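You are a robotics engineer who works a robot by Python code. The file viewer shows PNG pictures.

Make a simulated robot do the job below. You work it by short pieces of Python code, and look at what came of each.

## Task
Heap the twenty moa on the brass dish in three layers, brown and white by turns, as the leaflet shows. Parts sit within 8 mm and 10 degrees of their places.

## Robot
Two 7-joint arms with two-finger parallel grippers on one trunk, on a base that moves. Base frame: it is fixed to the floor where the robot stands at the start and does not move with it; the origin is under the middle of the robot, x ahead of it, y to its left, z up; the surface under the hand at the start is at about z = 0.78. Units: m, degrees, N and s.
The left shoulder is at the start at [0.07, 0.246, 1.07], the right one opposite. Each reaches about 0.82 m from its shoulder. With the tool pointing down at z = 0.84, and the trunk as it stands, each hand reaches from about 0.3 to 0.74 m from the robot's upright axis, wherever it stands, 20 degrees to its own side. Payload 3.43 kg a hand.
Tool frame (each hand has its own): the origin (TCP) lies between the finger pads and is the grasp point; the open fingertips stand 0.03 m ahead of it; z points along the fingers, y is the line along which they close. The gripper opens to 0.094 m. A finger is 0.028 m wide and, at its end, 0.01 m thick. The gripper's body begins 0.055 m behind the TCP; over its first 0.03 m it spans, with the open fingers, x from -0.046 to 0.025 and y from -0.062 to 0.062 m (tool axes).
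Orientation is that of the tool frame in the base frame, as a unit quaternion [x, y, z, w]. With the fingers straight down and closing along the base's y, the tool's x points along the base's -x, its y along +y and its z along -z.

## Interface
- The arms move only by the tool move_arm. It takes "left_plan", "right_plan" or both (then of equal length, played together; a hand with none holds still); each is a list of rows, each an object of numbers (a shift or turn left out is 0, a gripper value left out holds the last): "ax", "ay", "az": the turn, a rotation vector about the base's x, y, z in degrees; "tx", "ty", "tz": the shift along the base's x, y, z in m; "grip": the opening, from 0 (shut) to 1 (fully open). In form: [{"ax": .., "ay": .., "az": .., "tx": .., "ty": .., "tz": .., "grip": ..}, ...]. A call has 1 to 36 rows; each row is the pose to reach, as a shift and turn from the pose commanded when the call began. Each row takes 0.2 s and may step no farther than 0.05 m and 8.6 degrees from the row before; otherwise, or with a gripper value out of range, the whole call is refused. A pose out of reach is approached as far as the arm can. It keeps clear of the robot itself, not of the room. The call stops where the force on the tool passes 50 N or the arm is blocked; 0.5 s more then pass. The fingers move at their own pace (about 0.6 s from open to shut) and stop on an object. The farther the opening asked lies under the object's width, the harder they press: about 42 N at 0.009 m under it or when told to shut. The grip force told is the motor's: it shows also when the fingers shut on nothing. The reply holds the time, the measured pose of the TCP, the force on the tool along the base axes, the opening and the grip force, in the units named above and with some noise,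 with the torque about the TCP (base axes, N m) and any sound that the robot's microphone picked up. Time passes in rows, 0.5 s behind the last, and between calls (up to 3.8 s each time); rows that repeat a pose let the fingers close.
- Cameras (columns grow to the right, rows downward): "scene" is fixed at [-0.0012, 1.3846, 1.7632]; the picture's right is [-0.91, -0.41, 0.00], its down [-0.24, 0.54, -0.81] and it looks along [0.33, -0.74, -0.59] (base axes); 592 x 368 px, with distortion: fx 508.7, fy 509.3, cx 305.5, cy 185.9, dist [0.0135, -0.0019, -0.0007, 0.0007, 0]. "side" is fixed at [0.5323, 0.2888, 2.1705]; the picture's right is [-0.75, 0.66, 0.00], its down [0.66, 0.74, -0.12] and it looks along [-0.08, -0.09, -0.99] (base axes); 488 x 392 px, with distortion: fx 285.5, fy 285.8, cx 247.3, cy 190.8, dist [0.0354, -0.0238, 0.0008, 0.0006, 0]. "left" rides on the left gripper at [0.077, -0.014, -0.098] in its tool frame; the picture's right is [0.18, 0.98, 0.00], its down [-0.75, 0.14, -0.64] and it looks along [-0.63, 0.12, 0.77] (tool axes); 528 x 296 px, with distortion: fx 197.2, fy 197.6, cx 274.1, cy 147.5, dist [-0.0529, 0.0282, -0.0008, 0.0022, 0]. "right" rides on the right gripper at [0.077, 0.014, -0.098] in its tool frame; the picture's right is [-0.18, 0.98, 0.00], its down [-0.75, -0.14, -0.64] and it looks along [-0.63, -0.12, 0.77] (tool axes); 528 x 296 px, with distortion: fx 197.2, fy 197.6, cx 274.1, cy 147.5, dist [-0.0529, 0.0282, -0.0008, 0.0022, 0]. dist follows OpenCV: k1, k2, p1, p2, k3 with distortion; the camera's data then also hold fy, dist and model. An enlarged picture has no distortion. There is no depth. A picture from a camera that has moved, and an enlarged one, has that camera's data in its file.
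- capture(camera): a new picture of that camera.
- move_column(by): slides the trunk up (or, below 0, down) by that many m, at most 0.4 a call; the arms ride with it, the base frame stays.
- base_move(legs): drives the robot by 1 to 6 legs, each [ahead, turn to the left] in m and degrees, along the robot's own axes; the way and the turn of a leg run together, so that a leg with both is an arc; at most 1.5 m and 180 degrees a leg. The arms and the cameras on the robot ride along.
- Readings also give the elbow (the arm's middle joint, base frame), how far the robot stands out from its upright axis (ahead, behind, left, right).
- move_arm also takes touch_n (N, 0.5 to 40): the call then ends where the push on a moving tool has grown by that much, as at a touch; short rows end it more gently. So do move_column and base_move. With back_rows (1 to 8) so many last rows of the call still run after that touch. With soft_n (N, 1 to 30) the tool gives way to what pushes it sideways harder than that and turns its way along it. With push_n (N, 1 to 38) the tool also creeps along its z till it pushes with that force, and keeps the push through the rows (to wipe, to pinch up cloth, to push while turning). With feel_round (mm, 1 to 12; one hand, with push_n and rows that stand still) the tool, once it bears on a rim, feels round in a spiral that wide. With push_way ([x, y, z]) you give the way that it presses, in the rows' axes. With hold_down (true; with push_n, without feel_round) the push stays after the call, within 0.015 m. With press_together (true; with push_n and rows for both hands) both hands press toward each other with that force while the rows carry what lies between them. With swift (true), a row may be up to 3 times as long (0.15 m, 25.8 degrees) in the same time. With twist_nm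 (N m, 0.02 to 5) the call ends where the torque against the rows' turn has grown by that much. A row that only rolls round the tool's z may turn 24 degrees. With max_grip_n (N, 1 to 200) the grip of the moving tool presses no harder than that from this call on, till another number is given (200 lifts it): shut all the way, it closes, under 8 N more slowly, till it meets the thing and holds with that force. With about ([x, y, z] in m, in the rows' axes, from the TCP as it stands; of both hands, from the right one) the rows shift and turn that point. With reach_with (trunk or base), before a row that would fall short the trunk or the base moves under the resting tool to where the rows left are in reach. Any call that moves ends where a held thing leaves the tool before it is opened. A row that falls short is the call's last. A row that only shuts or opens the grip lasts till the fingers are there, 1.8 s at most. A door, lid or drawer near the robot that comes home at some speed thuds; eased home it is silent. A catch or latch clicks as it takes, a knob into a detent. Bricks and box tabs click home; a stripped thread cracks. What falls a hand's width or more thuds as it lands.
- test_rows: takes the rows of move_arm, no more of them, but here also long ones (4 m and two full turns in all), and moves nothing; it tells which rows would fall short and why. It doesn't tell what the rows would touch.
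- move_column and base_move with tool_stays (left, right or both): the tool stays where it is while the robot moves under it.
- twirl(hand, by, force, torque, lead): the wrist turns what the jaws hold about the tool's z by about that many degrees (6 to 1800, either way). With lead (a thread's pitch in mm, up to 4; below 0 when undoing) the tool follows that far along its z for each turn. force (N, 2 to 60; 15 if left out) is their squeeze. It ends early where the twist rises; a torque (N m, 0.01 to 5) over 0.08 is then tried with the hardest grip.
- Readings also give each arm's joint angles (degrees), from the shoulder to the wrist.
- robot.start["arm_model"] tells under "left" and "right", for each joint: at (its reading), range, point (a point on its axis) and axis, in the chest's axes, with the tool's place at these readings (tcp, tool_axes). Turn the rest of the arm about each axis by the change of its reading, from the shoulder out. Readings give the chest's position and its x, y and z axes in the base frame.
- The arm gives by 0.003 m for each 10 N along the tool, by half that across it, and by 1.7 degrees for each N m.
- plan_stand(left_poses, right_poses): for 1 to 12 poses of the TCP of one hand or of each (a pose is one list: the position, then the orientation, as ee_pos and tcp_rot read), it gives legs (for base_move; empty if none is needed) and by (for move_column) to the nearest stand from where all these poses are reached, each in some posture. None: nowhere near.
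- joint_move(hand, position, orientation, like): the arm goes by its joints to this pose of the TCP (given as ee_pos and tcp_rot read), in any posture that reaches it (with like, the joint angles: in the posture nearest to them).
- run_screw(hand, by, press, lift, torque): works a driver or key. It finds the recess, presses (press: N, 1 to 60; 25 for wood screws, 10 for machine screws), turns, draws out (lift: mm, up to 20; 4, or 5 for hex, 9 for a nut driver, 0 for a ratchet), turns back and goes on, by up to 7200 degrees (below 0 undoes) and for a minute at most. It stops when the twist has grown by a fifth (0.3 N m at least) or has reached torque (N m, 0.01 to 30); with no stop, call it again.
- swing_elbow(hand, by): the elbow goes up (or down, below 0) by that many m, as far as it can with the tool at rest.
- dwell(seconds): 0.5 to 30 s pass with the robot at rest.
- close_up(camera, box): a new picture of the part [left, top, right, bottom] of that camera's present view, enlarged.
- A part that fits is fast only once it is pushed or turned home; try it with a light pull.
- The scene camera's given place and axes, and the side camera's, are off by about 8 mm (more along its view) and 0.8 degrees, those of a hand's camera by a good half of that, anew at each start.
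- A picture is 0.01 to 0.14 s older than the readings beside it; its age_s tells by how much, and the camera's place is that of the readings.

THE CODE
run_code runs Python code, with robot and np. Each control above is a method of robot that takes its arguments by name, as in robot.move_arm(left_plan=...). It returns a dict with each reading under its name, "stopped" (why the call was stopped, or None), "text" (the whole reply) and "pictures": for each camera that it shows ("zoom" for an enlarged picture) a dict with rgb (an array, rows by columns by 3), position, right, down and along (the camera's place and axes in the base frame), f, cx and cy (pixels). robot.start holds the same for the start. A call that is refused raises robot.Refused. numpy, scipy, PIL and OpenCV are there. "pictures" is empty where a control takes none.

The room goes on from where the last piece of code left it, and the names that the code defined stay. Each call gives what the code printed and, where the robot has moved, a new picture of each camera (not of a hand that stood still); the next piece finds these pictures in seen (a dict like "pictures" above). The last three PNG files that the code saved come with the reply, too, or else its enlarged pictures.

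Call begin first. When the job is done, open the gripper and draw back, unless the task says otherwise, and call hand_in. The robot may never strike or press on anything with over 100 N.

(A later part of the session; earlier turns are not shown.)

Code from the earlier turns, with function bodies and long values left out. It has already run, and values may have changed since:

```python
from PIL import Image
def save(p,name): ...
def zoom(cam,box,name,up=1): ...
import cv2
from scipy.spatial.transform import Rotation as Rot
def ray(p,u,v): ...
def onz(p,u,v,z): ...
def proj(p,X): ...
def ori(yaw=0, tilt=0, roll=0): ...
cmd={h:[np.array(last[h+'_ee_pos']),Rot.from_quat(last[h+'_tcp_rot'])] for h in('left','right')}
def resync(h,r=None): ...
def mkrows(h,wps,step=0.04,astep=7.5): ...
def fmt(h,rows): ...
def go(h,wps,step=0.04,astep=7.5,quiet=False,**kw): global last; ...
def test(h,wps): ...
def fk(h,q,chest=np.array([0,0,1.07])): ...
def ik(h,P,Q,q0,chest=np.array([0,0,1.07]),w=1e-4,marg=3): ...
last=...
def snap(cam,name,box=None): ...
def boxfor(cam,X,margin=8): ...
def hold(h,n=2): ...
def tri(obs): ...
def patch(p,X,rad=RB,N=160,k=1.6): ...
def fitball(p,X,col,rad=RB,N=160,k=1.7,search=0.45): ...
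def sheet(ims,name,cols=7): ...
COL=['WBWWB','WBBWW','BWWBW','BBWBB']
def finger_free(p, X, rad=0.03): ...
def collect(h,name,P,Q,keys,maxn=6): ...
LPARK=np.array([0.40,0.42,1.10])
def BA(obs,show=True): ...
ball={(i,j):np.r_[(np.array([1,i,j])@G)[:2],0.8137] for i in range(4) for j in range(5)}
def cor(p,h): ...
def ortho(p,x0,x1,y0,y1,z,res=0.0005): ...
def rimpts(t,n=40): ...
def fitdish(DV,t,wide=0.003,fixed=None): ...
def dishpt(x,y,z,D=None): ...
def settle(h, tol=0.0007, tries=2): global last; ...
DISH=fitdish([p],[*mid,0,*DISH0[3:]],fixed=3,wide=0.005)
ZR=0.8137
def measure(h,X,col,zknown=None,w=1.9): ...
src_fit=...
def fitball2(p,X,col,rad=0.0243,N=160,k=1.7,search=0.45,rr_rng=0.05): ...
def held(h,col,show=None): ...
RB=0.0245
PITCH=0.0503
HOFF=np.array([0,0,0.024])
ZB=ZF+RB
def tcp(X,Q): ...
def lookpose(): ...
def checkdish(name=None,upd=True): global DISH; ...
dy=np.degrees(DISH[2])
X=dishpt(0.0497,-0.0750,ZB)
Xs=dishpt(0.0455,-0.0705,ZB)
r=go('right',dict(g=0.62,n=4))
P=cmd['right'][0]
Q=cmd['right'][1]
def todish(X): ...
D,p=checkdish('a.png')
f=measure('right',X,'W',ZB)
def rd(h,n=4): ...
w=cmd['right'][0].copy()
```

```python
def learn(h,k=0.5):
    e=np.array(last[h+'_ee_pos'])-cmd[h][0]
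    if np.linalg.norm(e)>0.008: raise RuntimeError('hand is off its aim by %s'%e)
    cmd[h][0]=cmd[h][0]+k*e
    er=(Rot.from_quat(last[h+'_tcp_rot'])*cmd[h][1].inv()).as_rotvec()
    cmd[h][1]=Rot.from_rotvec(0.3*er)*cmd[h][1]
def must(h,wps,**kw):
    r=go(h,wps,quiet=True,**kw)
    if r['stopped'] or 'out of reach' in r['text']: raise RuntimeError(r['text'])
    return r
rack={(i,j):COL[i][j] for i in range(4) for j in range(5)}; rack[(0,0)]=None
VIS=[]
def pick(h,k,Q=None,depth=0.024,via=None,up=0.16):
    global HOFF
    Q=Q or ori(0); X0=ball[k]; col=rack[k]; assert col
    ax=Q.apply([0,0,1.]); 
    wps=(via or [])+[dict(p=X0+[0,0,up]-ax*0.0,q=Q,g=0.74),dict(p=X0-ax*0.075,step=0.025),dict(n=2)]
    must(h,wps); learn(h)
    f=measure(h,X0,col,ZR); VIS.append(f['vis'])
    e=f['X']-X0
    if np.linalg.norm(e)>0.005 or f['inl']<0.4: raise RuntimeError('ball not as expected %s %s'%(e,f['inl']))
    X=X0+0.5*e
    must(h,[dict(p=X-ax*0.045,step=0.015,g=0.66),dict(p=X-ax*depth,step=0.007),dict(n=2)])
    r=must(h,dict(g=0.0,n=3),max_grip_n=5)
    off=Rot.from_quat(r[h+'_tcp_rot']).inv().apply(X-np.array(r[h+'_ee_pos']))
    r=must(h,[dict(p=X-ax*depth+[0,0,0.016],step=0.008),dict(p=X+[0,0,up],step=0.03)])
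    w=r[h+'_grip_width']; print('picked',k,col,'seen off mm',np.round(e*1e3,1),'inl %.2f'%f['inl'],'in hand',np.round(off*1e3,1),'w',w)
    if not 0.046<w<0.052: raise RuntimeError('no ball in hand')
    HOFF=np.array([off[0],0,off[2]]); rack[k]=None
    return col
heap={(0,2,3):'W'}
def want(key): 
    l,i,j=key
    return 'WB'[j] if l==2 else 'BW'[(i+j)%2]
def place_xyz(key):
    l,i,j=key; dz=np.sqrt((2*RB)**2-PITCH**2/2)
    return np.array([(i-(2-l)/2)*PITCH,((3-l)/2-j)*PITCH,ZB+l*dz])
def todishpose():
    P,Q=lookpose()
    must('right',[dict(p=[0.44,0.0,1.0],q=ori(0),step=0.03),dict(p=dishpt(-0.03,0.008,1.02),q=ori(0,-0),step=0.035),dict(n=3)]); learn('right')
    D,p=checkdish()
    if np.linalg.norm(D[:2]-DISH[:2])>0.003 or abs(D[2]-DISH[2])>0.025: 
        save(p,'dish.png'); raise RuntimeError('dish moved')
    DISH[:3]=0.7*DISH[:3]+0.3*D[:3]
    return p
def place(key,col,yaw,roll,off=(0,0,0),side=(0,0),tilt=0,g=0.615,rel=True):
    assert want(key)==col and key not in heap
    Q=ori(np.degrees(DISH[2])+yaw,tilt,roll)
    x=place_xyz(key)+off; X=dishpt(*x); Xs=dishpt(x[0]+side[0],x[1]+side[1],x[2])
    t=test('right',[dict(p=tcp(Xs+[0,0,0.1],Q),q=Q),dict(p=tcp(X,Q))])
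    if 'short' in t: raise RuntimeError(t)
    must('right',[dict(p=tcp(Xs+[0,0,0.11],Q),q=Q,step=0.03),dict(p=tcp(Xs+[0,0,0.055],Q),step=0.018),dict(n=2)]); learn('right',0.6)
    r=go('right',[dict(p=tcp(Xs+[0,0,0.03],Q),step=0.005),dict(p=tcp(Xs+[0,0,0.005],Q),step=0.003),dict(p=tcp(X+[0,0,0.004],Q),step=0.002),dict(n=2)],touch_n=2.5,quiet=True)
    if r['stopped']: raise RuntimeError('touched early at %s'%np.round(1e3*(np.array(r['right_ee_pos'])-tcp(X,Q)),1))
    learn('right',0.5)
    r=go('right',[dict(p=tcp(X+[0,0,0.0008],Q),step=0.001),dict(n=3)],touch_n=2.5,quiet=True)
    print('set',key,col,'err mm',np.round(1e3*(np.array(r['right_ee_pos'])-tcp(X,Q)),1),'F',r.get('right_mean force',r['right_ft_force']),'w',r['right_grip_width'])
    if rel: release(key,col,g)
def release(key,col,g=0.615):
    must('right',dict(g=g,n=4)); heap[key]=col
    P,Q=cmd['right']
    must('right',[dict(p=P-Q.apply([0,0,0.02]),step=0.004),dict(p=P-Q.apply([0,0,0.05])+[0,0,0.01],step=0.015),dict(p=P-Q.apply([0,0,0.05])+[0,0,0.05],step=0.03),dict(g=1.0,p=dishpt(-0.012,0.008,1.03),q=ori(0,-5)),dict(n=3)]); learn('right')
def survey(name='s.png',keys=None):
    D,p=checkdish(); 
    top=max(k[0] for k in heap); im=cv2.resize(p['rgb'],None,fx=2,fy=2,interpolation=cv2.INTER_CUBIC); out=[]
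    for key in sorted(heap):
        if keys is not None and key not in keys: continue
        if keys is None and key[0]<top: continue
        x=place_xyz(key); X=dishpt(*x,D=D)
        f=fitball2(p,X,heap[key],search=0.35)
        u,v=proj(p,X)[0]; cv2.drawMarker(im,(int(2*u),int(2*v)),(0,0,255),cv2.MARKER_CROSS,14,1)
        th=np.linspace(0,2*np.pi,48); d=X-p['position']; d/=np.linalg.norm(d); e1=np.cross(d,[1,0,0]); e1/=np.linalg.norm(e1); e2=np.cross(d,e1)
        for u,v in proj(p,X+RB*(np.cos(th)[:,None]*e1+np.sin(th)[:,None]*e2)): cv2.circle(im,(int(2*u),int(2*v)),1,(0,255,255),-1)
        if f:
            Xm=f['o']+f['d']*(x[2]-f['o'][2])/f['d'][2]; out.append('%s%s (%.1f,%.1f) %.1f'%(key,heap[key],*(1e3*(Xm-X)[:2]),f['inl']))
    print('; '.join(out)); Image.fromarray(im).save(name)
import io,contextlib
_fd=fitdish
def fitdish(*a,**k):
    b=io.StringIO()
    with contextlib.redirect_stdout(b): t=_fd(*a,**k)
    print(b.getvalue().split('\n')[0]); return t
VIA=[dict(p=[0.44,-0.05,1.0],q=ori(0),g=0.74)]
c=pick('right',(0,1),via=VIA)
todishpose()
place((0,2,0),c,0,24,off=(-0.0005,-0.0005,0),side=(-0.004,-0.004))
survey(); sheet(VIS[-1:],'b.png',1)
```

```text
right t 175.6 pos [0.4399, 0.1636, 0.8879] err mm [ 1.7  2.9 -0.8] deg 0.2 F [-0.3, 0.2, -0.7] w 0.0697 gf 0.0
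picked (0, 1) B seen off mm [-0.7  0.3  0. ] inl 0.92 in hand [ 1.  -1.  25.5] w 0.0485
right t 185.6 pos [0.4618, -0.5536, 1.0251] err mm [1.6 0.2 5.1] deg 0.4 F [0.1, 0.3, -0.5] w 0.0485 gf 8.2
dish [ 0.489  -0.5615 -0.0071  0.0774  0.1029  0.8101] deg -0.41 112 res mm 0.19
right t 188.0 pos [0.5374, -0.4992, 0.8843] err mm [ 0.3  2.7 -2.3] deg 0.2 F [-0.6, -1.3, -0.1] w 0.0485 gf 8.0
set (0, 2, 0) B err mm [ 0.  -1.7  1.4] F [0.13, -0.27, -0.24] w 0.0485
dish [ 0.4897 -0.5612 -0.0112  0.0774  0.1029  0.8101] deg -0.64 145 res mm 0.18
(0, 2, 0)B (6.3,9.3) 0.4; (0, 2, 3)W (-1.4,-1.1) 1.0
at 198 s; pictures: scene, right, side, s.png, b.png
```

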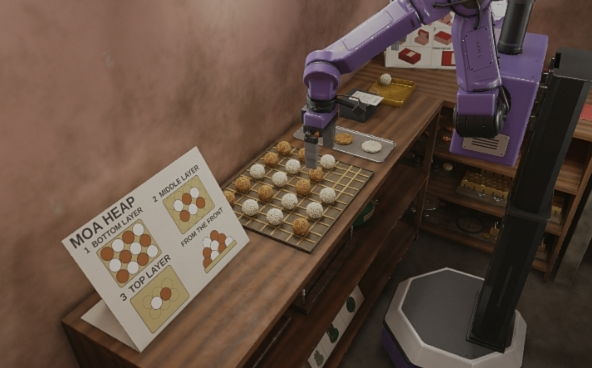

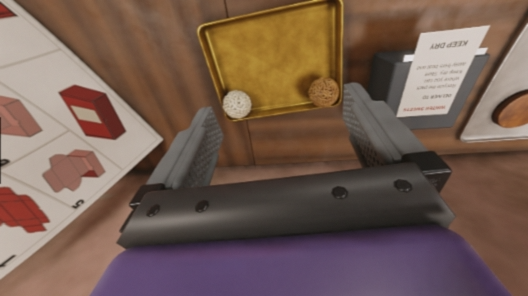

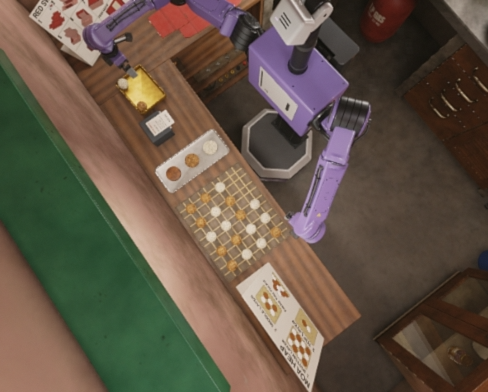

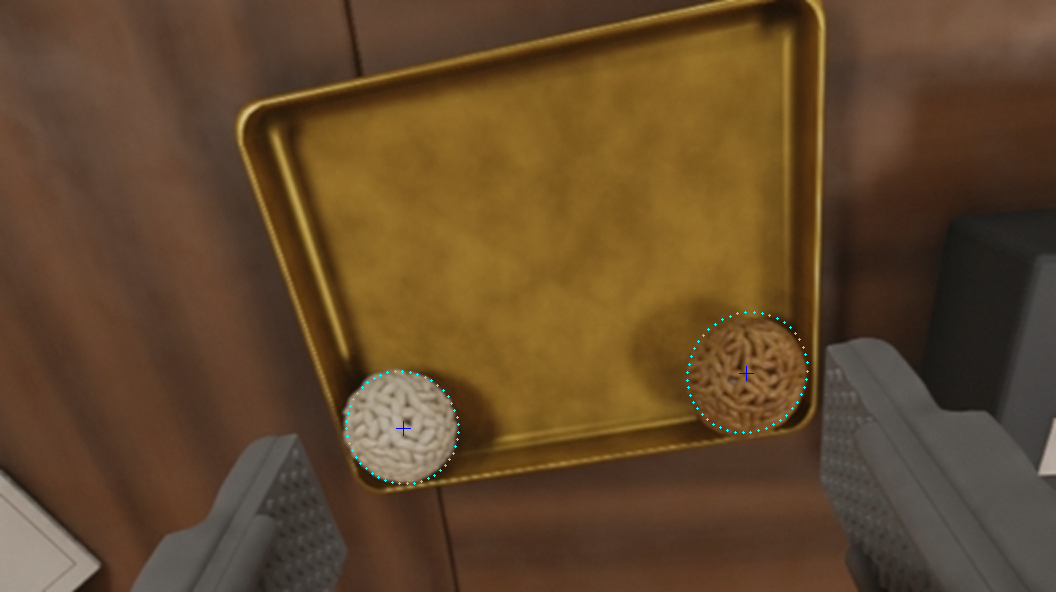

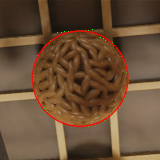

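```python
exec(src_fit.replace("    else: sc=","    elif col=='D': sc=2.5*(np.log(f[...,0])-np.log(f[...,1]))+0.25*np.log(f[...,2])\n    else: sc="))
_fb=fitball2
def survey(name='s.png',keys=None):
    D,p=checkdish(); 
    top=max(k[0] for k in heap); im=cv2.resize(p['rgb'],None,fx=2,fy=2,interpolation=cv2.INTER_CUBIC); out=[]
    for key in sorted(heap):
        if keys is not None and key not in keys: continue
        if keys is None and key[0]<top: continue
        x=place_xyz(key); X=dishpt(*x,D=D)
        f=fitball2(p,X,'W' if heap[key]=='W' else 'D',search=0.35,rr_rng=0.02)
        th=np.linspace(0,2*np.pi,48); d=X-p['position']; d/=np.linalg.norm(d); e1=np.cross(d,[1,0,0]); e1/=np.linalg.norm(e1); e2=np.cross(d,e1)
        for u,v in proj(p,X+RB*(np.cos(th)[:,None]*e1+np.sin(th)[:,None]*e2)): cv2.circle(im,(int(2*u+1),int(2*v+1)),1,(0,255,255),-1)
        if f:
            Xm=f['o']+f['d']*(x[2]-f['o'][2])/f['d'][2]; out.append('%s%s (%.1f,%.1f) %.1f'%(key,heap[key],*(1e3*(Xm-X)[:2]),f['inl']))
    print('; '.join(out)); Image.fromarray(im).save(name)
def todishpose():
    must('right',[dict(p=[0.44,0.0,1.0],q=ori(0),step=0.03),dict(p=dishpt(-0.03,0.008,1.02),q=ori(0,-0),step=0.035),dict(n=6)]); learn('right')
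    D,p=checkdish()
    if np.linalg.norm(D[:2]-DISH[:2])>0.003 or abs(D[2]-DISH[2])>0.025: 
        save(p,'dish.png'); raise RuntimeError('dish moved')
    DISH[:3]=0.7*DISH[:3]+0.3*D[:3]
    return p
for k in[(1,0),(1,1),(2,0),(0,2),(2,1)]:
    print(k,test('right',[dict(p=[0.44,-0.05,1.0],q=ori(0)),dict(p=ball[k]+[0,0,0.16]),dict(p=ball[k]+[0,0,0.024])]))
c=pick('right',(1,0),via=VIA)
todishpose()
place((0,0,3),c,0,-24,off=(0.0005,0.0005,0),side=(0.004,0.004))
survey()
```

```text
(1, 0) every row is in reach
(1, 1) right hand would fall short: row 3 (row 3: the arm would meet the robot's body; short by 0.018 m and 0.0 degrees; the last pose is in reach with the trunk moved by -0.05 m; with reach_with the robot looks for a place from which the rows are in reach)
(2, 0) right hand would fall short: row 3 (row 3: the arm would meet the robot's body; short by 0.004 m and 0.0 degrees; the last pose is in reach with the trunk moved by -0.05 m; with reach_with the robot looks for a place from which the rows are in reach)
(0, 2) right hand would fall short: row 2, 3 (row 2: the arm would meet the robot's body; short by 0.05 m and 0.0 degrees; no clear posture reaches the last pose from here; it does with the tool turned by [30.0, 0.0, 0.0] degrees about the base axes; with reach_with the robot looks for a place from which the rows are in reach)
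(2, 1) right hand would fall short: row 2, 3 (row 2: joint 2 at its end (1 is at the shoulder); short by 0.043 m and 0.0 degrees; no clear posture reaches the last pose from here; it does with the base 0.2 m ahead and 0.0 to the left; with reach_with the robot looks for a place from which the rows are in reach)
picked (1, 0) W seen off mm [ 1.5 -0.4  0. ] inl 0.89 in hand [ 0.3  0.  24.7] w 0.0486
dish [ 0.4886 -0.5618 -0.0075  0.0774  0.1029  0.8101] deg -0.43 112 res mm 0.33
set (0, 0, 3) W err mm [-1.4  0.3 -0.4] F [0.15, 0.01, -0.46] w 0.0486
dish [ 0.4895 -0.562  -0.0114  0.0774  0.1029  0.8101] deg -0.65 150 res mm 0.18
(0, 0, 3)W (0.6,1.7) 1.0; (0, 2, 0)B (2.2,0.0) 0.6; (0, 2, 3)W (-1.4,-1.0) 1.0
at 227 s; pictures: scene, side, s.png
```

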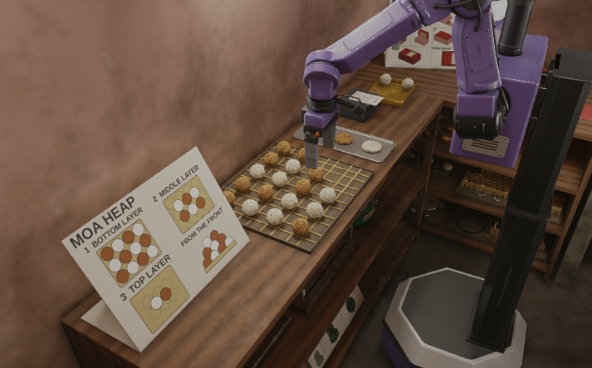

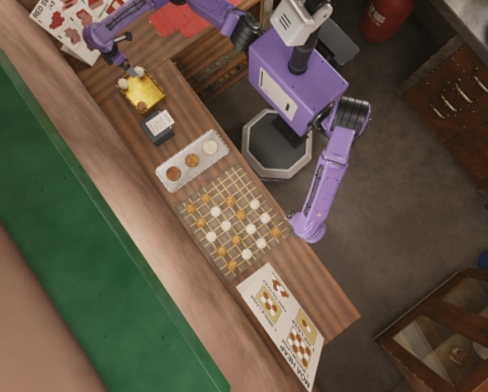

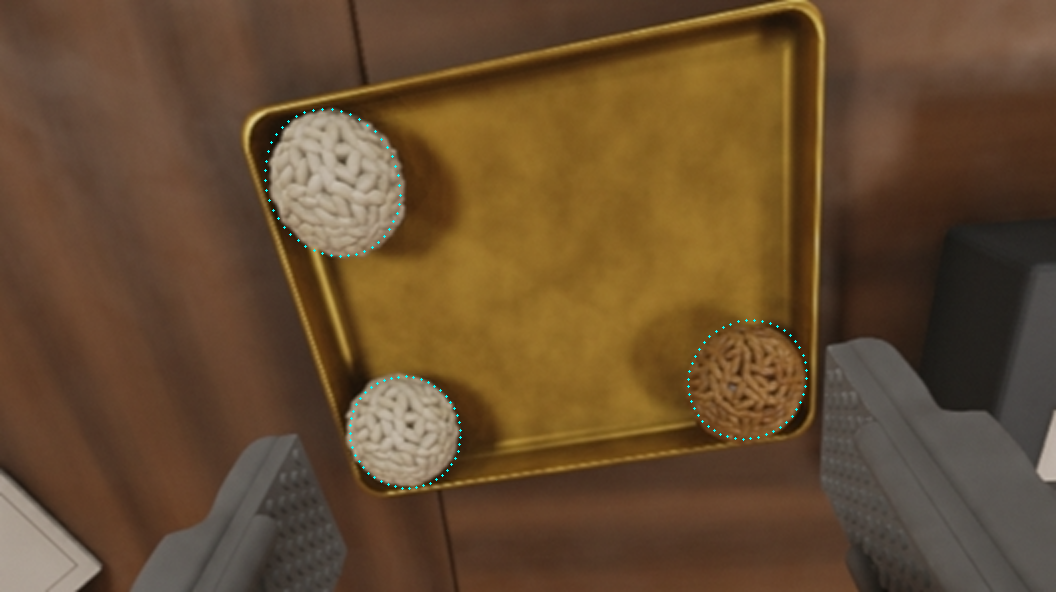

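```python
def ltest(k,Q,depth=0.02):
    ax=Q.apply([0,0,1.]); X=ball[k]
    return test('left',[dict(p=[0.47,0.25,1.0],q=ori(0)),dict(p=X+[0,0,0.13]-ax*0.03,q=Q),dict(p=X-ax*0.075),dict(p=X-ax*depth)])
for k in sorted(ball):
    for tilt in(0,10,20,30,40):
        t=ltest(k,ori(0,tilt))
        if 'short' not in t: break
    print(k,rack[k],tilt,t[:200] if 'short' in t else '')
```

```text
(0, 0) None 0 
(0, 1) None 0 
(0, 2) W 0 
(0, 3) W 0 
(0, 4) B 0 
(1, 0) None 0 
(1, 1) B 0 
(1, 2) B 0 
(1, 3) W 0 
(1, 4) W 0 
(2, 0) B 0 
(2, 1) W 0 
(2, 2) W 0 
(2, 3) B 0 
(2, 4) W 0 
(3, 0) B 10 
(3, 1) B 10 
(3, 2) W 10 
(3, 3) B 10 
(3, 4) B 20
at 227 s; pictures: scene, side
```

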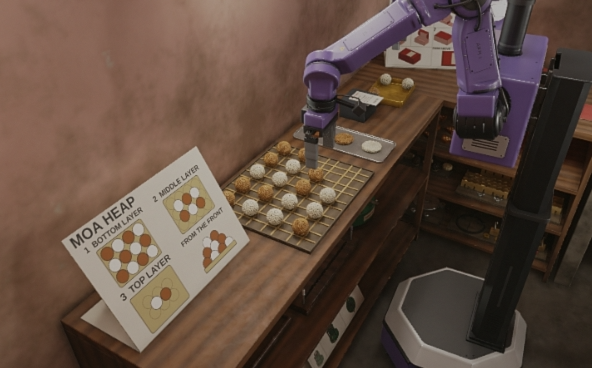

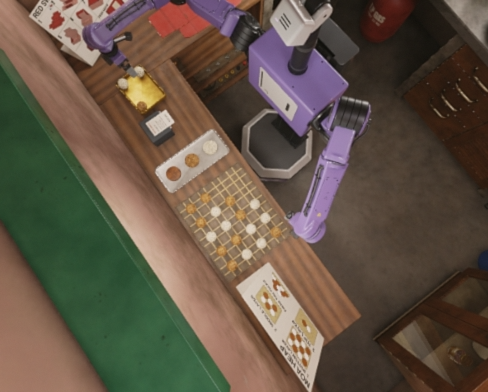

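```python
def relay(src,dst,Q=None,via=None,out=None):
    assert rack[dst] is None
    c=pick('left',src,Q=Q,depth=0.02,via=via,up=0.11)
    Qd=ori(0); X=ball[dst]
    must('left',(out or [])+[dict(p=X+[0,0,0.12],q=Qd,step=0.03),dict(p=tcp(X+[0,0,0.025],Qd),step=0.02),dict(n=3)]); learn('left',0.6)
    r=go('left',[dict(p=tcp(X+[0,0,0.006],Qd),step=0.005),dict(p=tcp(X+[0,0,0.001],Qd),step=0.002),dict(n=2)],touch_n=2.5,quiet=True)
    e=np.array(r['left_ee_pos'])-tcp(X,Qd); print('  put in',dst,np.round(e*1e3,1),r['left_grip_width'])
    if e[2]>0.006: raise RuntimeError('stopped high')
    must('left',dict(g=0.66,n=3)); rack[dst]=c
    must('left',[dict(p=X+[0,0,0.05],step=0.008),dict(p=X+[0,0,0.12],step=0.03)])
def lpark():
    must('left',[dict(p=[0.44,0.28,1.02],q=ori(0)),dict(p=LPARK,g=1.0),dict(n=2)])
LV=[dict(p=[0.44,0.30,1.02],q=ori(0),g=0.74)]
relay((1,1),(1,0),via=LV)
relay((0,2),(0,0))
relay((1,2),(0,1))
lpark(); sheet(VIS[-3:],'b.png',3)
```

```text
picked (1, 1) B seen off mm [-1.2 -0.1  0. ] inl 0.90 in hand [-0.8  2.  19.7] w 0.0487
  put in (1, 0) [ 1.  -1.3  0.8] 0.0487
picked (0, 2) W seen off mm [-1.1  0.2  0. ] inl 0.82 in hand [ 1.   0.7 21.3] w 0.0487
  put in (0, 0) [1.1 0.5 0.3] 0.0487
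picked (1, 2) B seen off mm [-0.7 -1.2  0. ] inl 0.89 in hand [ 1.1  0.2 20.4] w 0.0485
  put in (0, 1) [-1.2 -0.1  0.6] 0.0485
left t 275.0 pos [0.397, 0.4184, 1.1014] err mm [-3.  -1.6  1.4] deg 0.0 F [0.2, 0.9, 0.4] w 0.0936 gf 0.0
at 275 s; pictures: scene, side, b.png
```

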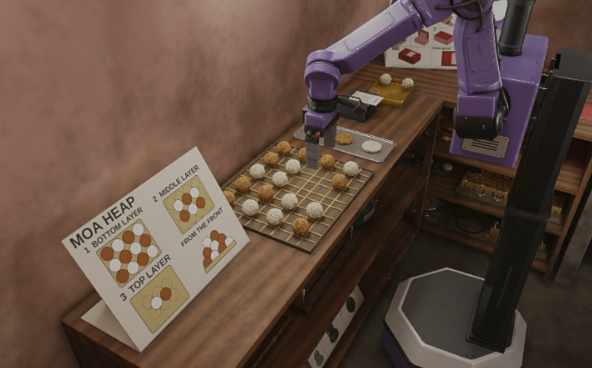

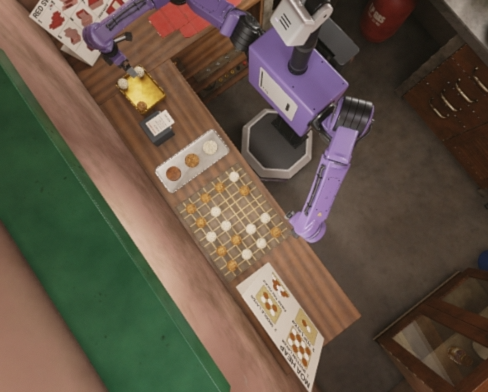

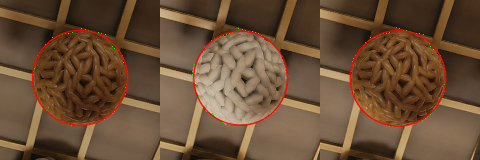

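```python
c=pick('right',(1,0),via=VIA)
todishpose()
place((0,0,0),c,0,24,off=(0.0003,-0.0003,0),side=(0.004,-0.004))
survey('s1.png')
c=pick('right',(0,0),via=VIA)
todishpose()
place((0,2,1),c,90,-24,off=(-0.0003,0.0,0),side=(-0.004,-0.004))
survey('s2.png')
```

```text
right t 279.7 pos [0.5156, 0.0756, 0.8873] err mm [ 0.3  3.6 -1.4] deg 0.3 F [0.3, -0.4, -0.2] w 0.0697 gf 0.0
picked (1, 0) B seen off mm [0.2 1.2 0. ] inl 0.93 in hand [-0.6  0.4 23.2] w 0.049
right t 290.0 pos [0.4584, -0.5527, 1.0169] err mm [-1.1  0.9 -3.1] deg 0.1 F [-0.8, -0.6, -0.3] w 0.049 gf 8.4
dish [ 0.4891 -0.5611 -0.0094  0.0774  0.1029  0.8101] deg -0.54 114 res mm 0.18
STOPPED stopped in row 6 (right hand): the force on the tool changed by as much as was asked; the commanded pose now lies on the row's line, as far along as the tool got
set (0, 0, 0) B err mm [ 1.2 -0.5  1.5] F [-0.42, -0.1, 2.3] w 0.049
dish [ 0.4888 -0.5614 -0.013   0.0774  0.1029  0.8101] deg -0.75 148 res mm 0.19
(0, 0, 0)B (1.6,1.1) 0.6; (0, 0, 3)W (0.8,1.7) 1.0; (0, 2, 0)B (2.1,-0.0) 0.7; (0, 2, 3)W (-1.4,-0.9) 1.0
right t 307.9 pos [0.427, 0.0789, 0.8887] err mm [-4.  -0.4  0. ] deg 0.0 F [-0.8, 1.5, -0.8] w 0.0694 gf 0.0
picked (0, 0) W seen off mm [ 0.9 -0.6  0. ] inl 0.81 in hand [ 0.2 -0.5 22.8] w 0.049
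right t 318.2 pos [0.4558, -0.5546, 1.0211] err mm [-3.6 -1.2  1.1] deg 0.1 F [-1.0, 0.3, 0.1] w 0.049 gf 5.8
dish [ 0.4891 -0.5618 -0.009   0.0774  0.1029  0.8101] deg -0.51 114 res mm 0.31
right t 322.3 pos [0.5289, -0.5391, 0.8854] err mm [2.7 1.6 1.3] deg 0.2 F [1.1, 0.2, 0.1] w 0.049 gf 6.0
STOPPED stopped in row 5 (right hand): the force on the tool changed by as much as was asked; the commanded pose now lies on the row's line, as far along as the tool got
set (0, 2, 1) W err mm [ 1.  -0.3  1.3] F [-0.54, -0.06, 2.37] w 0.049
dish [ 0.4903 -0.5626 -0.0105  0.0774  0.1029  0.8101] deg -0.60 147 res mm 0.18
(0, 0, 0)B (1.8,1.5) 0.6; (0, 0, 3)W (0.5,1.5) 1.0; (0, 2, 0)B (2.7,1.6) 0.6; (0, 2, 1)W (1.6,1.1) 1.0; (0, 2, 3)W (-1.4,-1.1) 1.0
at 335 s; pictures: scene, side, s1.png, s2.png
```

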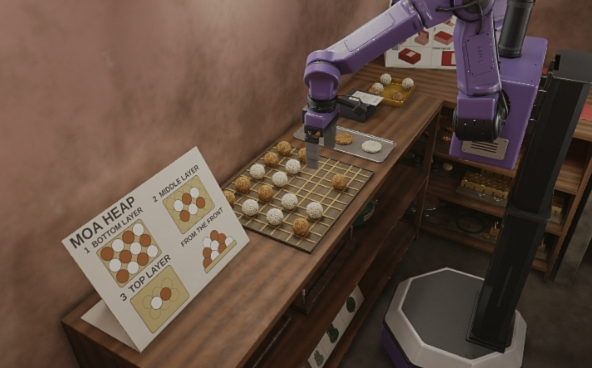

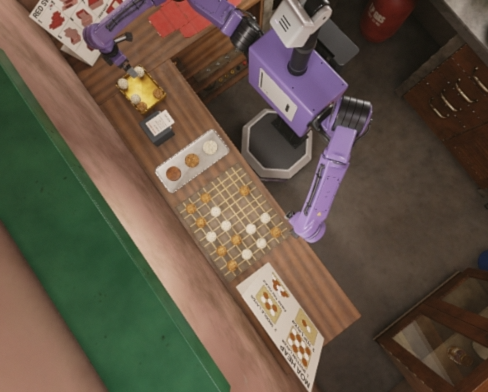

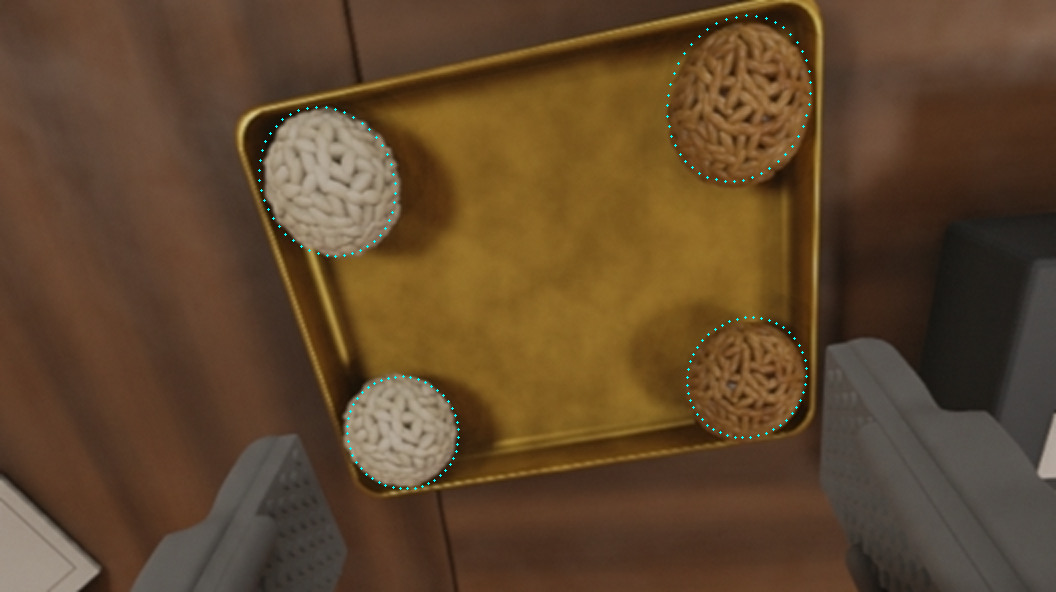

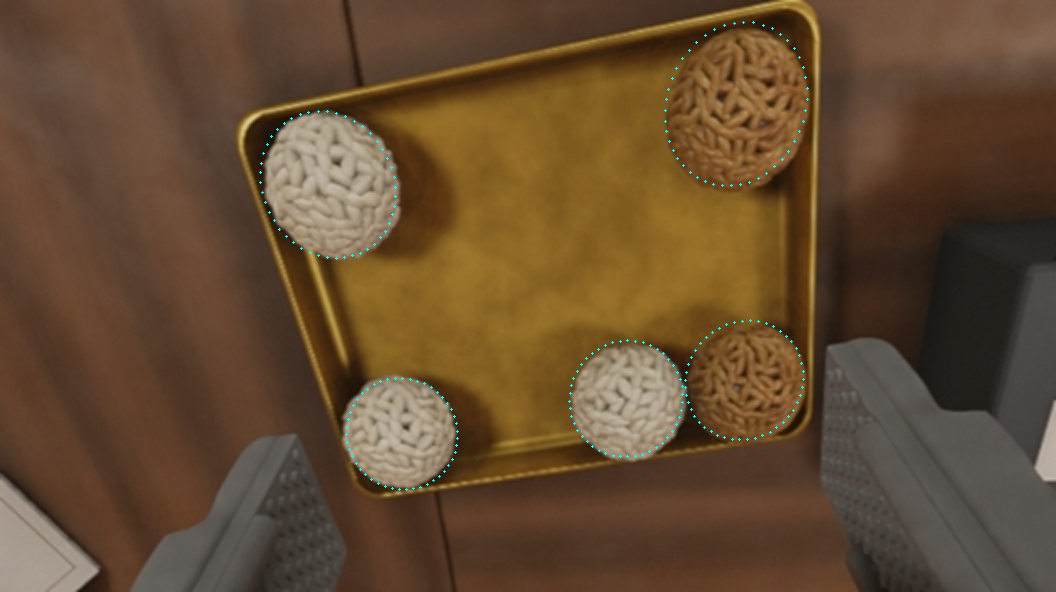

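```python
ZB=0.8093
c=pick('right',(0,1),via=VIA)
todishpose()
place((0,2,2),c,90,-24,off=(-0.0008,0.0,0),side=(-0.003,0))
survey('s1.png')
relay((0,3),(0,0),via=LV)
relay((2,0),(1,0))
relay((2,1),(0,1))
lpark(); print(rack)
```

```text
right t 344.9 pos [0.4351, 0.1607, 0.9728] err mm [-3.3 -0.5 -0.9] deg 0.3 F [-0.1, 0.1, 0.0] w 0.0492 gf 5.1
picked (0, 1) B seen off mm [0.3 1.  0. ] inl 0.90 in hand [-1.  -0.4 24.7] w 0.0492
dish [ 0.4889 -0.5616 -0.0116  0.0774  0.1029  0.8101] deg -0.67 110 res mm 0.30
set (0, 2, 2) B err mm [ 0.5 -0.3 -0.4] F [-0.13, -0.14, -0.24] w 0.0492
dish [ 0.4887 -0.5635 -0.0111  0.0774  0.1029  0.8101] deg -0.63 144 res mm 0.19
(0, 0, 0)B (1.3,0.9) 0.5; (0, 0, 3)W (0.5,1.9) 1.0; (0, 2, 0)B (2.0,1.4) 0.7; (0, 2, 1)W (1.1,1.1) 1.0; (0, 2, 2)B (-0.7,2.4) 0.6; (0, 2, 3)W (-1.9,-0.8) 1.0
left t 369.2 pos [0.4502, 0.3208, 0.8896] err mm [-2.6 -2.7  0.9] deg 0.2 F [0.4, 0.7, 0.6] w 0.0695 gf 0.0
picked (0, 3) W seen off mm [-1.1  0.9  0. ] inl 0.92 in hand [-1.  -0.2 20. ] w 0.0489
  put in (0, 0) [-0.3  1.1  1.6] 0.0489
left t 384.4 pos [0.6017, 0.066, 0.8862] err mm [ 2.   1.3 -2.5] deg 0.3 F [-0.4, -0.5, -0.1] w 0.0698 gf 0.0
picked (2, 0) B seen off mm [ 1.8 -0.1  0. ] inl 0.84 in hand [-0.1  0.3 21.9] w 0.0489
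  put in (1, 0) [-2.4 -0.1  0.8] 0.0489
picked (2, 1) W seen off mm [ 0.5 -1.4  0. ] inl 0.71 in hand [-1.5 -0.7 20.9] w 0.0489
  put in (0, 1) [-2.4  0.2  1.1] 0.0489
{(0, 0): 'W', (0, 1): 'W', (0, 2): None, (0, 3): None, (0, 4): 'B', (1, 0): 'B', (1, 1): None, (1, 2): None, (1, 3): 'W', (1, 4): 'W', (2, 0): None, (2, 1): None, (2, 2): 'W', (2, 3): 'B', (2, 4): 'W', (3, 0): 'B', (3, 1): 'B', (3, 2): 'W', (3, 3): 'B', (3, 4): 'B'}
at 414 s; pictures: scene, side, s1.png
```

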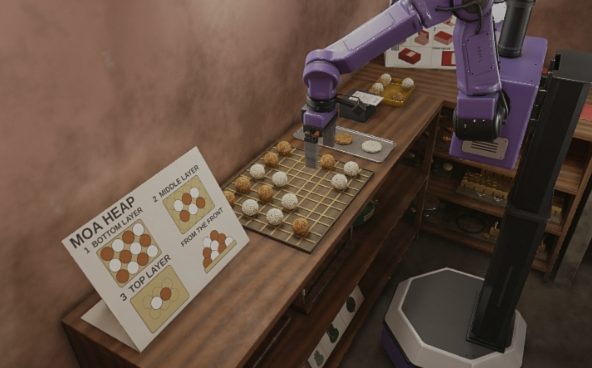

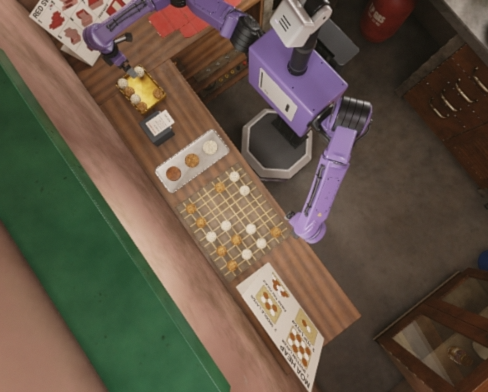

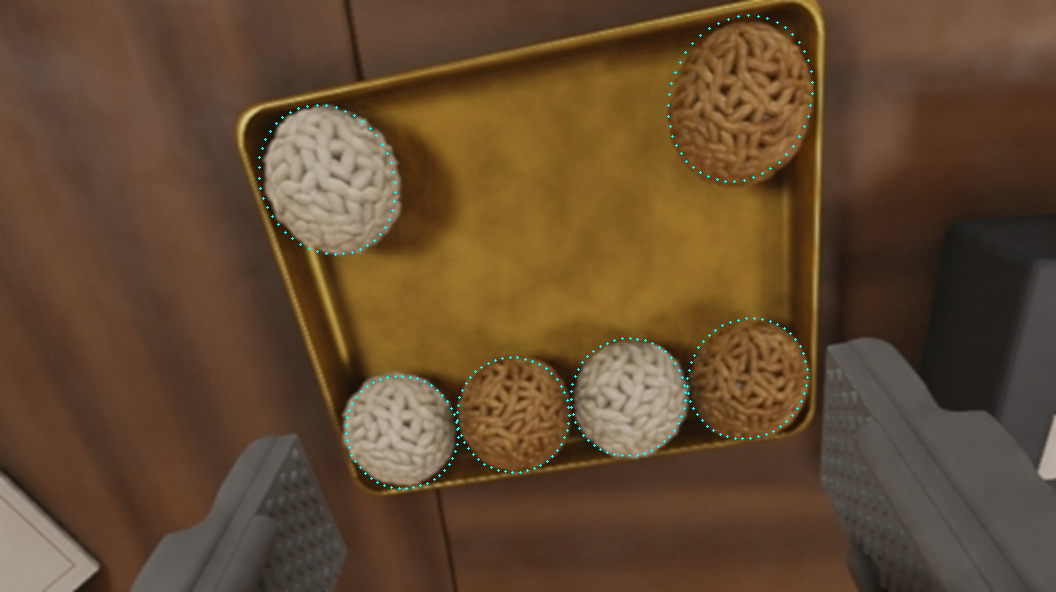

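```python
c=pick('right',(0,0),via=VIA)
todishpose()
place((0,1,0),c,0,24,off=(0.0008,-0.0003,0),side=(0,-0.003))
survey('s1.png')
c=pick('right',(1,0),via=VIA)
todishpose()
place((0,1,3),c,0,-24,off=(-0.0004,0.0005,0),side=(0,0.003))
survey('s2.png')
```

```text
picked (0, 0) W seen off mm [-1.1 -1.4  0. ] inl 0.84 in hand [ 0.5  0.3 23.1] w 0.0486
dish [ 0.4879 -0.5623 -0.0097  0.0774  0.1029  0.8101] deg -0.55 110 res mm 0.16
set (0, 1, 0) W err mm [-1.1  0.   0.6] F [0.04, -0.23, -0.64] w 0.0486
right t 441.6 pos [0.474, -0.5547, 1.0287] err mm [-2.8 -1.  -1.3] deg 0.3 F [-0.2, -0.2, 0.5] w 0.0939 gf 0.1
dish [ 0.489  -0.5607 -0.0119  0.0774  0.1029  0.8101] deg -0.68 147 res mm 0.20
(0, 0, 0)B (-0.3,1.1) 0.6; (0, 0, 3)W (0.5,1.8) 1.0; (0, 1, 0)W (0.7,0.7) 1.0; (0, 2, 0)B (2.3,1.5) 0.5; (0, 2, 1)W (1.2,0.9) 1.0; (0, 2, 2)B (-0.7,2.5) 0.5; (0, 2, 3)W (-1.9,-0.9) 1.0
picked (1, 0) B seen off mm [ 1.6 -1.2  0. ] inl 0.87 in hand [-0.5 -0.9 24.6] w 0.0489
dish [ 0.4893 -0.5619 -0.01    0.0774  0.1029  0.8101] deg -0.57 113 res mm 0.15
set (0, 1, 3) B err mm [-0.3 -0.4  1.1] F [0.37, -0.25, -0.01] w 0.0489
dish [ 0.4885 -0.5619 -0.0116  0.0774  0.1029  0.8101] deg -0.67 145 res mm 0.21
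(0, 0, 0)B (0.0,1.3) 0.5; (0, 0, 3)W (-0.7,1.7) 1.0; (0, 1, 0)W (0.6,1.0) 1.0; (0, 1, 3)B (-0.7,-1.2) 0.6; (0, 2, 0)B (2.5,1.3) 0.6; (0, 2, 1)W (1.2,1.1) 1.0; (0, 2, 2)B (-0.0,-0.0) 0.5; (0, 2, 3)W (-0.1,-1.0) 0.9
at 469 s; pictures: scene, side, s1.png, s2.png
```

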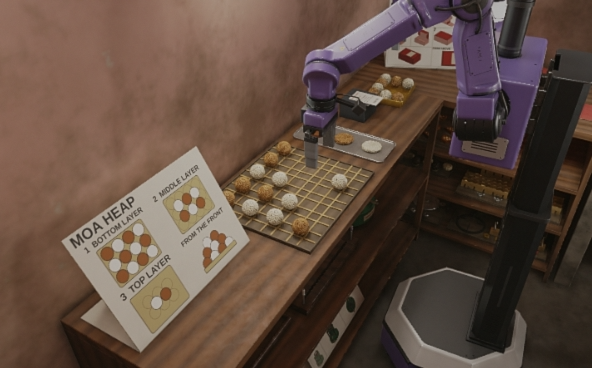

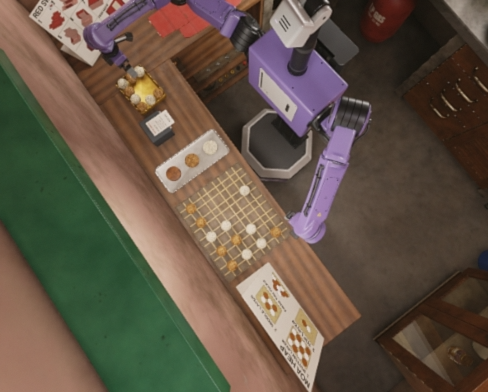

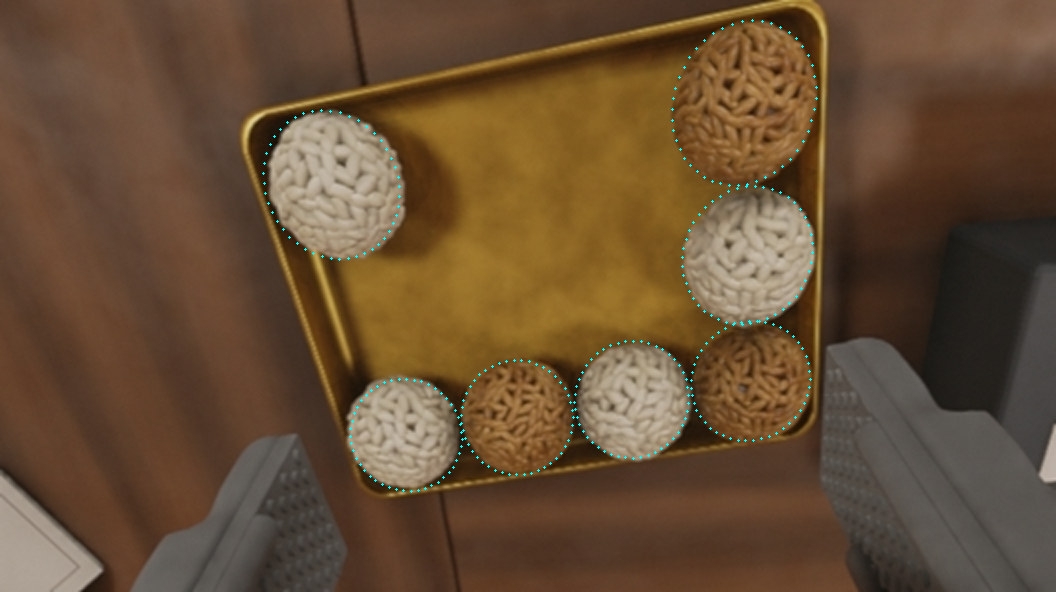

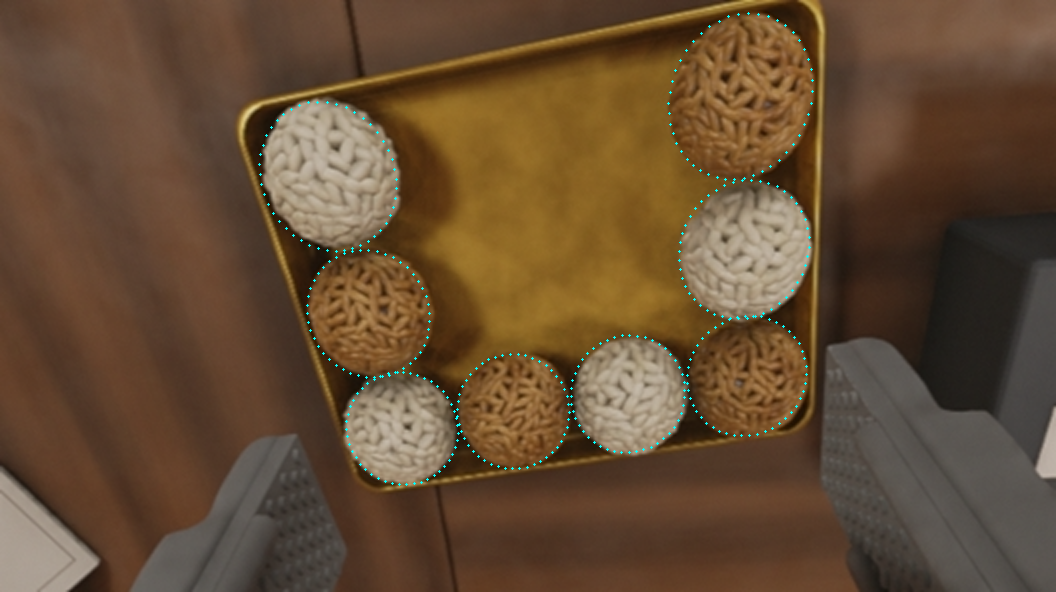

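```python
c=pick('right',(0,1),via=VIA)
todishpose()
place((0,0,1),c,90,24,off=(0.0003,0.0006,0),side=(0.003,-0.003))
survey('s1.png')
relay((0,4),(0,0),via=LV)
relay((2,3),(1,0))
relay((1,3),(0,1))
lpark()
```

```text
picked (0, 1) W seen off mm [-0.9  0.5  0. ] inl 0.88 in hand [-1.7 -0.4 22.2] w 0.0487
right t 485.4 pos [0.4563, -0.5539, 1.0184] err mm [-2.7 -0.3 -1.6] deg 0.2 F [0.0, -0.4, -0.8] w 0.0487 gf 7.7
dish [ 0.4894 -0.5608 -0.0076  0.0774  0.1029  0.8101] deg -0.44 113 res mm 0.31
set (0, 0, 1) W err mm [ 1.1  0.2 -0.6] F [-0.11, 0.24, -0.2] w 0.0487
dish [ 0.4906 -0.5617 -0.0101  0.0774  0.1029  0.8101] deg -0.58 150 res mm 0.41
(0, 0, 0)B (2.1,1.4) 0.4; (0, 0, 1)W (0.3,1.5) 1.0; (0, 0, 3)W (-0.9,1.5) 1.0; (0, 1, 0)W (0.7,1.1) 1.0; (0, 1, 3)B (-0.7,-1.3) 0.7; (0, 2, 0)B (2.8,1.4) 0.6; (0, 2, 1)W (1.4,1.0) 1.0; (0, 2, 2)B (-0.1,2.2) 0.6; (0, 2, 3)W (-0.1,-1.4) 0.9
picked (0, 4) B seen off mm [-0.3 -0.   0. ] inl 0.90 in hand [ 1.6 -0.2 21.8] w 0.0489
  put in (0, 0) [ 0.8 -0.4  1. ] 0.0489
picked (2, 3) B seen off mm [0.6 0.7 0. ] inl 0.87 in hand [-2.2 -1.  20.2] w 0.0492
  put in (1, 0) [-0.6  0.6  0.5] 0.0492
left t 537.3 pos [0.533, 0.3164, 0.888] err mm [-4.2  0.2 -0.7] deg 0.2 F [1.1, 0.3, 0.0] w 0.0698 gf 0.0
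left t 539.2 pos [0.5393, 0.318, 0.8335] err mm [ 2.6  2.  -0.2] deg 0.3 F [0.4, 1.3, 1.2] w 0.0619 gf 0.0
left t 541.1 pos [0.5392, 0.3177, 0.834] err mm [2.5 1.7 0.3] deg 0.2 F [0.0, -0.9, 0.1] w 0.0489 gf 5.3
picked (1, 3) W seen off mm [-0.9 -0.3  0. ] inl 0.93 in hand [ 2.5 -1.8 20.3] w 0.0489
  put in (0, 1) [0.3 0.3 1. ] 0.0489
at 553 s; pictures: scene, side, s1.png
```

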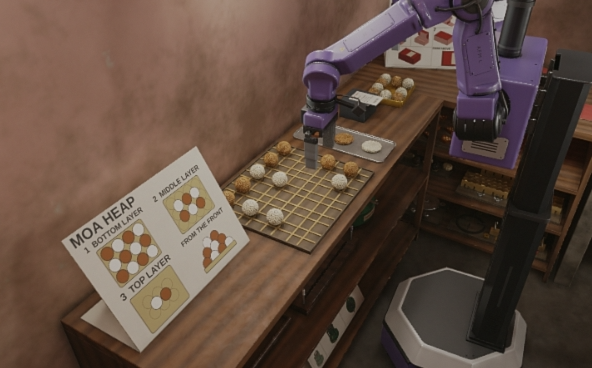

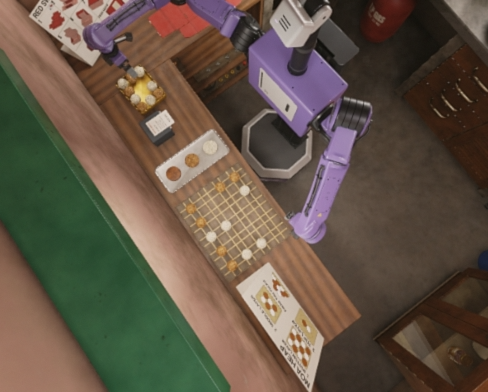

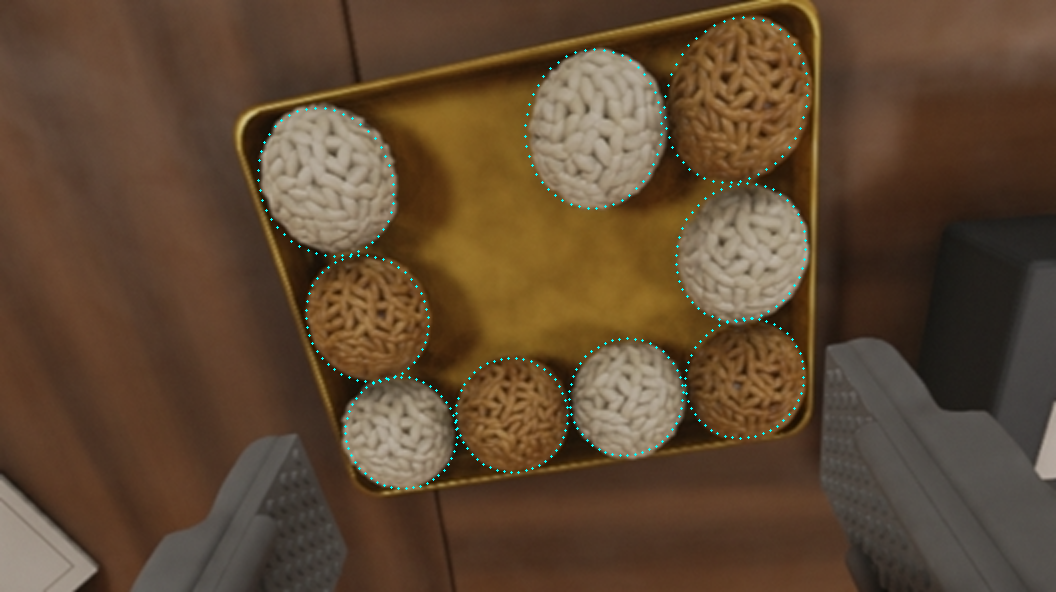

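```python
c=pick('right',(0,0),via=VIA)
todishpose()
place((0,0,2),c,90,24,off=(0.0003,0.0012,0),side=(0.003,0))
survey('s1.png')
def clearance(x,Q,others,depth=0.024,w=0.057):
    T=x-Q.apply([0,0,depth]); Qi=Q.inv(); O=Qi.apply(np.array(others)-T); best=1
    for ww in(0.049,w):
      for s in(1,-1):
        for (y1,z0,z1,hx) in((0.010,0.003,0.03,0.014),(0.0155,-0.055,0.003,0.015)):
            lo=np.array([-hx,ww/2,z0]); hi=np.array([hx,ww/2+y1,z1]); P=O*[1,s,1]
            best=min(best,(np.linalg.norm(P-np.clip(P,lo,hi),axis=1)-RB).min())
    lo=np.array([-0.046,-0.062,-0.085]); hi=np.array([0.025,0.062,-0.055])
    best=min(best,(np.linalg.norm(O-np.clip(O,lo,hi),axis=1)-RB).min())
    cs=np.array([[a,b*(w/2+0.01),0.03] for a in(-.014,.014) for b in(-1,1)])
    fl=(T+Q.apply(cs))[:,2].min()-0.7845
    return best,fl
def minraise(key,yaw,roll,others,off=(0,0),tilt=0,depth=0.024,m=0.001):
    Q=ori(yaw,tilt,roll)
    for dz in np.arange(0,0.03,0.0005):
        x=place_xyz(key)+[off[0],off[1],dz]
        b,fl=clearance(x,Q,others,depth)
        if b>m and fl>m and (np.linalg.norm(np.array(others)-x,axis=1)>2*RB-1e-4).all(): return dz
oth=[place_xyz(k) for k in heap]
for depth in(0.024,0.026):
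  for roll in(24,30,35,40):
    print(depth,roll,[minraise((0,1,1),0,roll,oth,(0,-o),depth=depth) for o in(0,0.002,0.004,0.006)])
oth2=oth+[place_xyz((0,1,1))]
for depth in(0.024,0.026):
  for tilt in(0,15,30,45):
    print('last',depth,tilt,[minraise((0,1,2),45,roll,oth2,tilt=tilt,depth=depth) for roll in(0,10)])
```

```text
picked (0, 0) B seen off mm [-0.5  1.5  0. ] inl 0.94 in hand [ 0.9  0.6 24.8] w 0.049
dish [ 0.4898 -0.5625 -0.009   0.0774  0.1029  0.8101] deg -0.52 116 res mm 0.26
STOPPED stopped in row 15 (right hand): the force on the tool changed by as much as was asked; the commanded pose now lies on the row's line, as far along as the tool got
Traceback (most recent call last):
  File "code36", line 4, in <module>
    place((0,0,2),c,90,24,off=(0.0003,0.0012,0),side=(0.003,0))
    ~~~~~^^^^^^^^^^^^^^^^^^^^^^^^^^^^^^^^^^^^^^^^^^^^^^^^^^^^^^
  File "code28", line 55, in place
    if r['stopped']: raise RuntimeError('touched early at %s'%np.round(1e3*(np.array(r['right_ee_pos'])-tcp(X,Q)),1))
                     ^^^^^^^^^^^^^^^^^^^^^^^^^^^^^^^^^^^^^^^^^^^^^^^^^^^^^^^^^^^^^^^^^^^^^^^^^^^^^^^^^^^^^^^^^^^^^^^^
RuntimeError: touched early at [ 3.5 -0.7  8.7]
at 575 s; pictures: scene, right, side, 538_zoom.png, 543_zoom.png
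```

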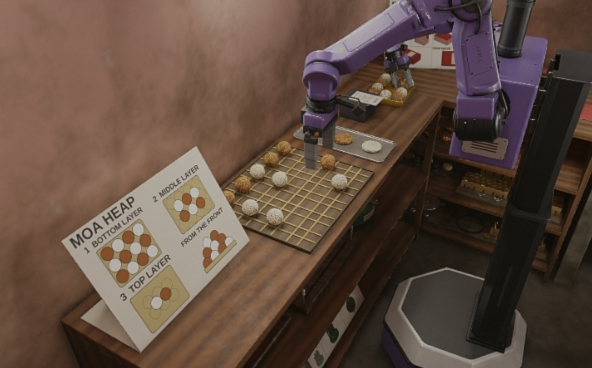

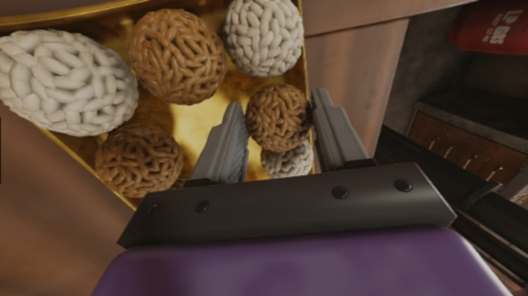

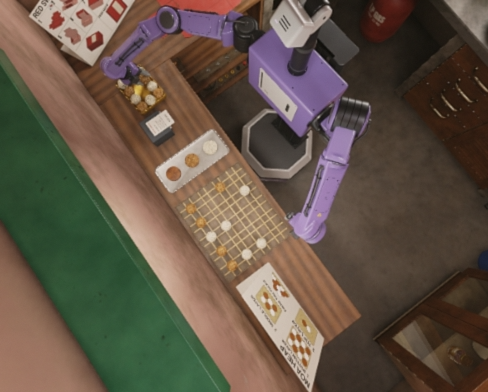

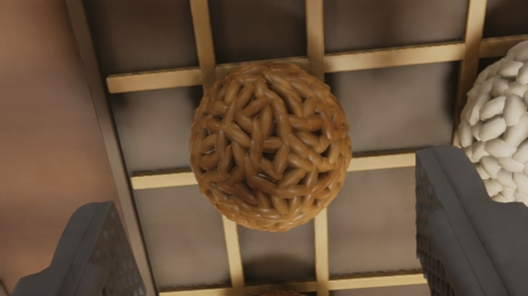

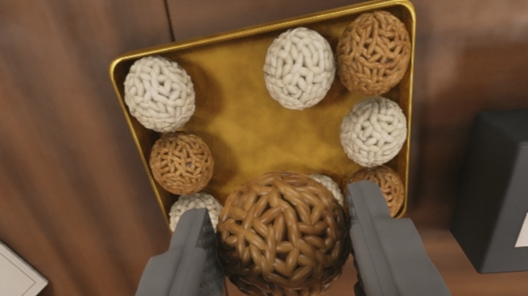

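```python
r=robot.dwell(seconds=1.5); print(r['right_mean force'],r['right_ft_force'],r['right_moment'],r['right_ee_pos'],r['right_grip_width'])
p=cor(robot.close_up(camera='right',box=[130,0,440,190])['pictures']['zoom'],'right')
Image.fromarray(p['rgb']).resize((1056,592),Image.LANCZOS).save('a.png')
P=np.array(r['right_ee_pos']); Q=Rot.from_quat(r['right_tcp_rot']); print('held at',todish(P+Q.apply(HOFF)),place_xyz((0,0,2)))
zoom('scene',[365,55,435,112],'b.png',2)
```

```text
[0.1, -0.77, 0.03] [-0.3, 0.1, 0.1] [-0.02, -0.02, -0.02] [0.4527, -0.5853, 0.8408] 0.049
held at [-0.04647266 -0.02478989  0.81816495] [-0.0503  -0.02515  0.8093 ]
at 577 s; pictures: scene, side, a.png, b.png
```

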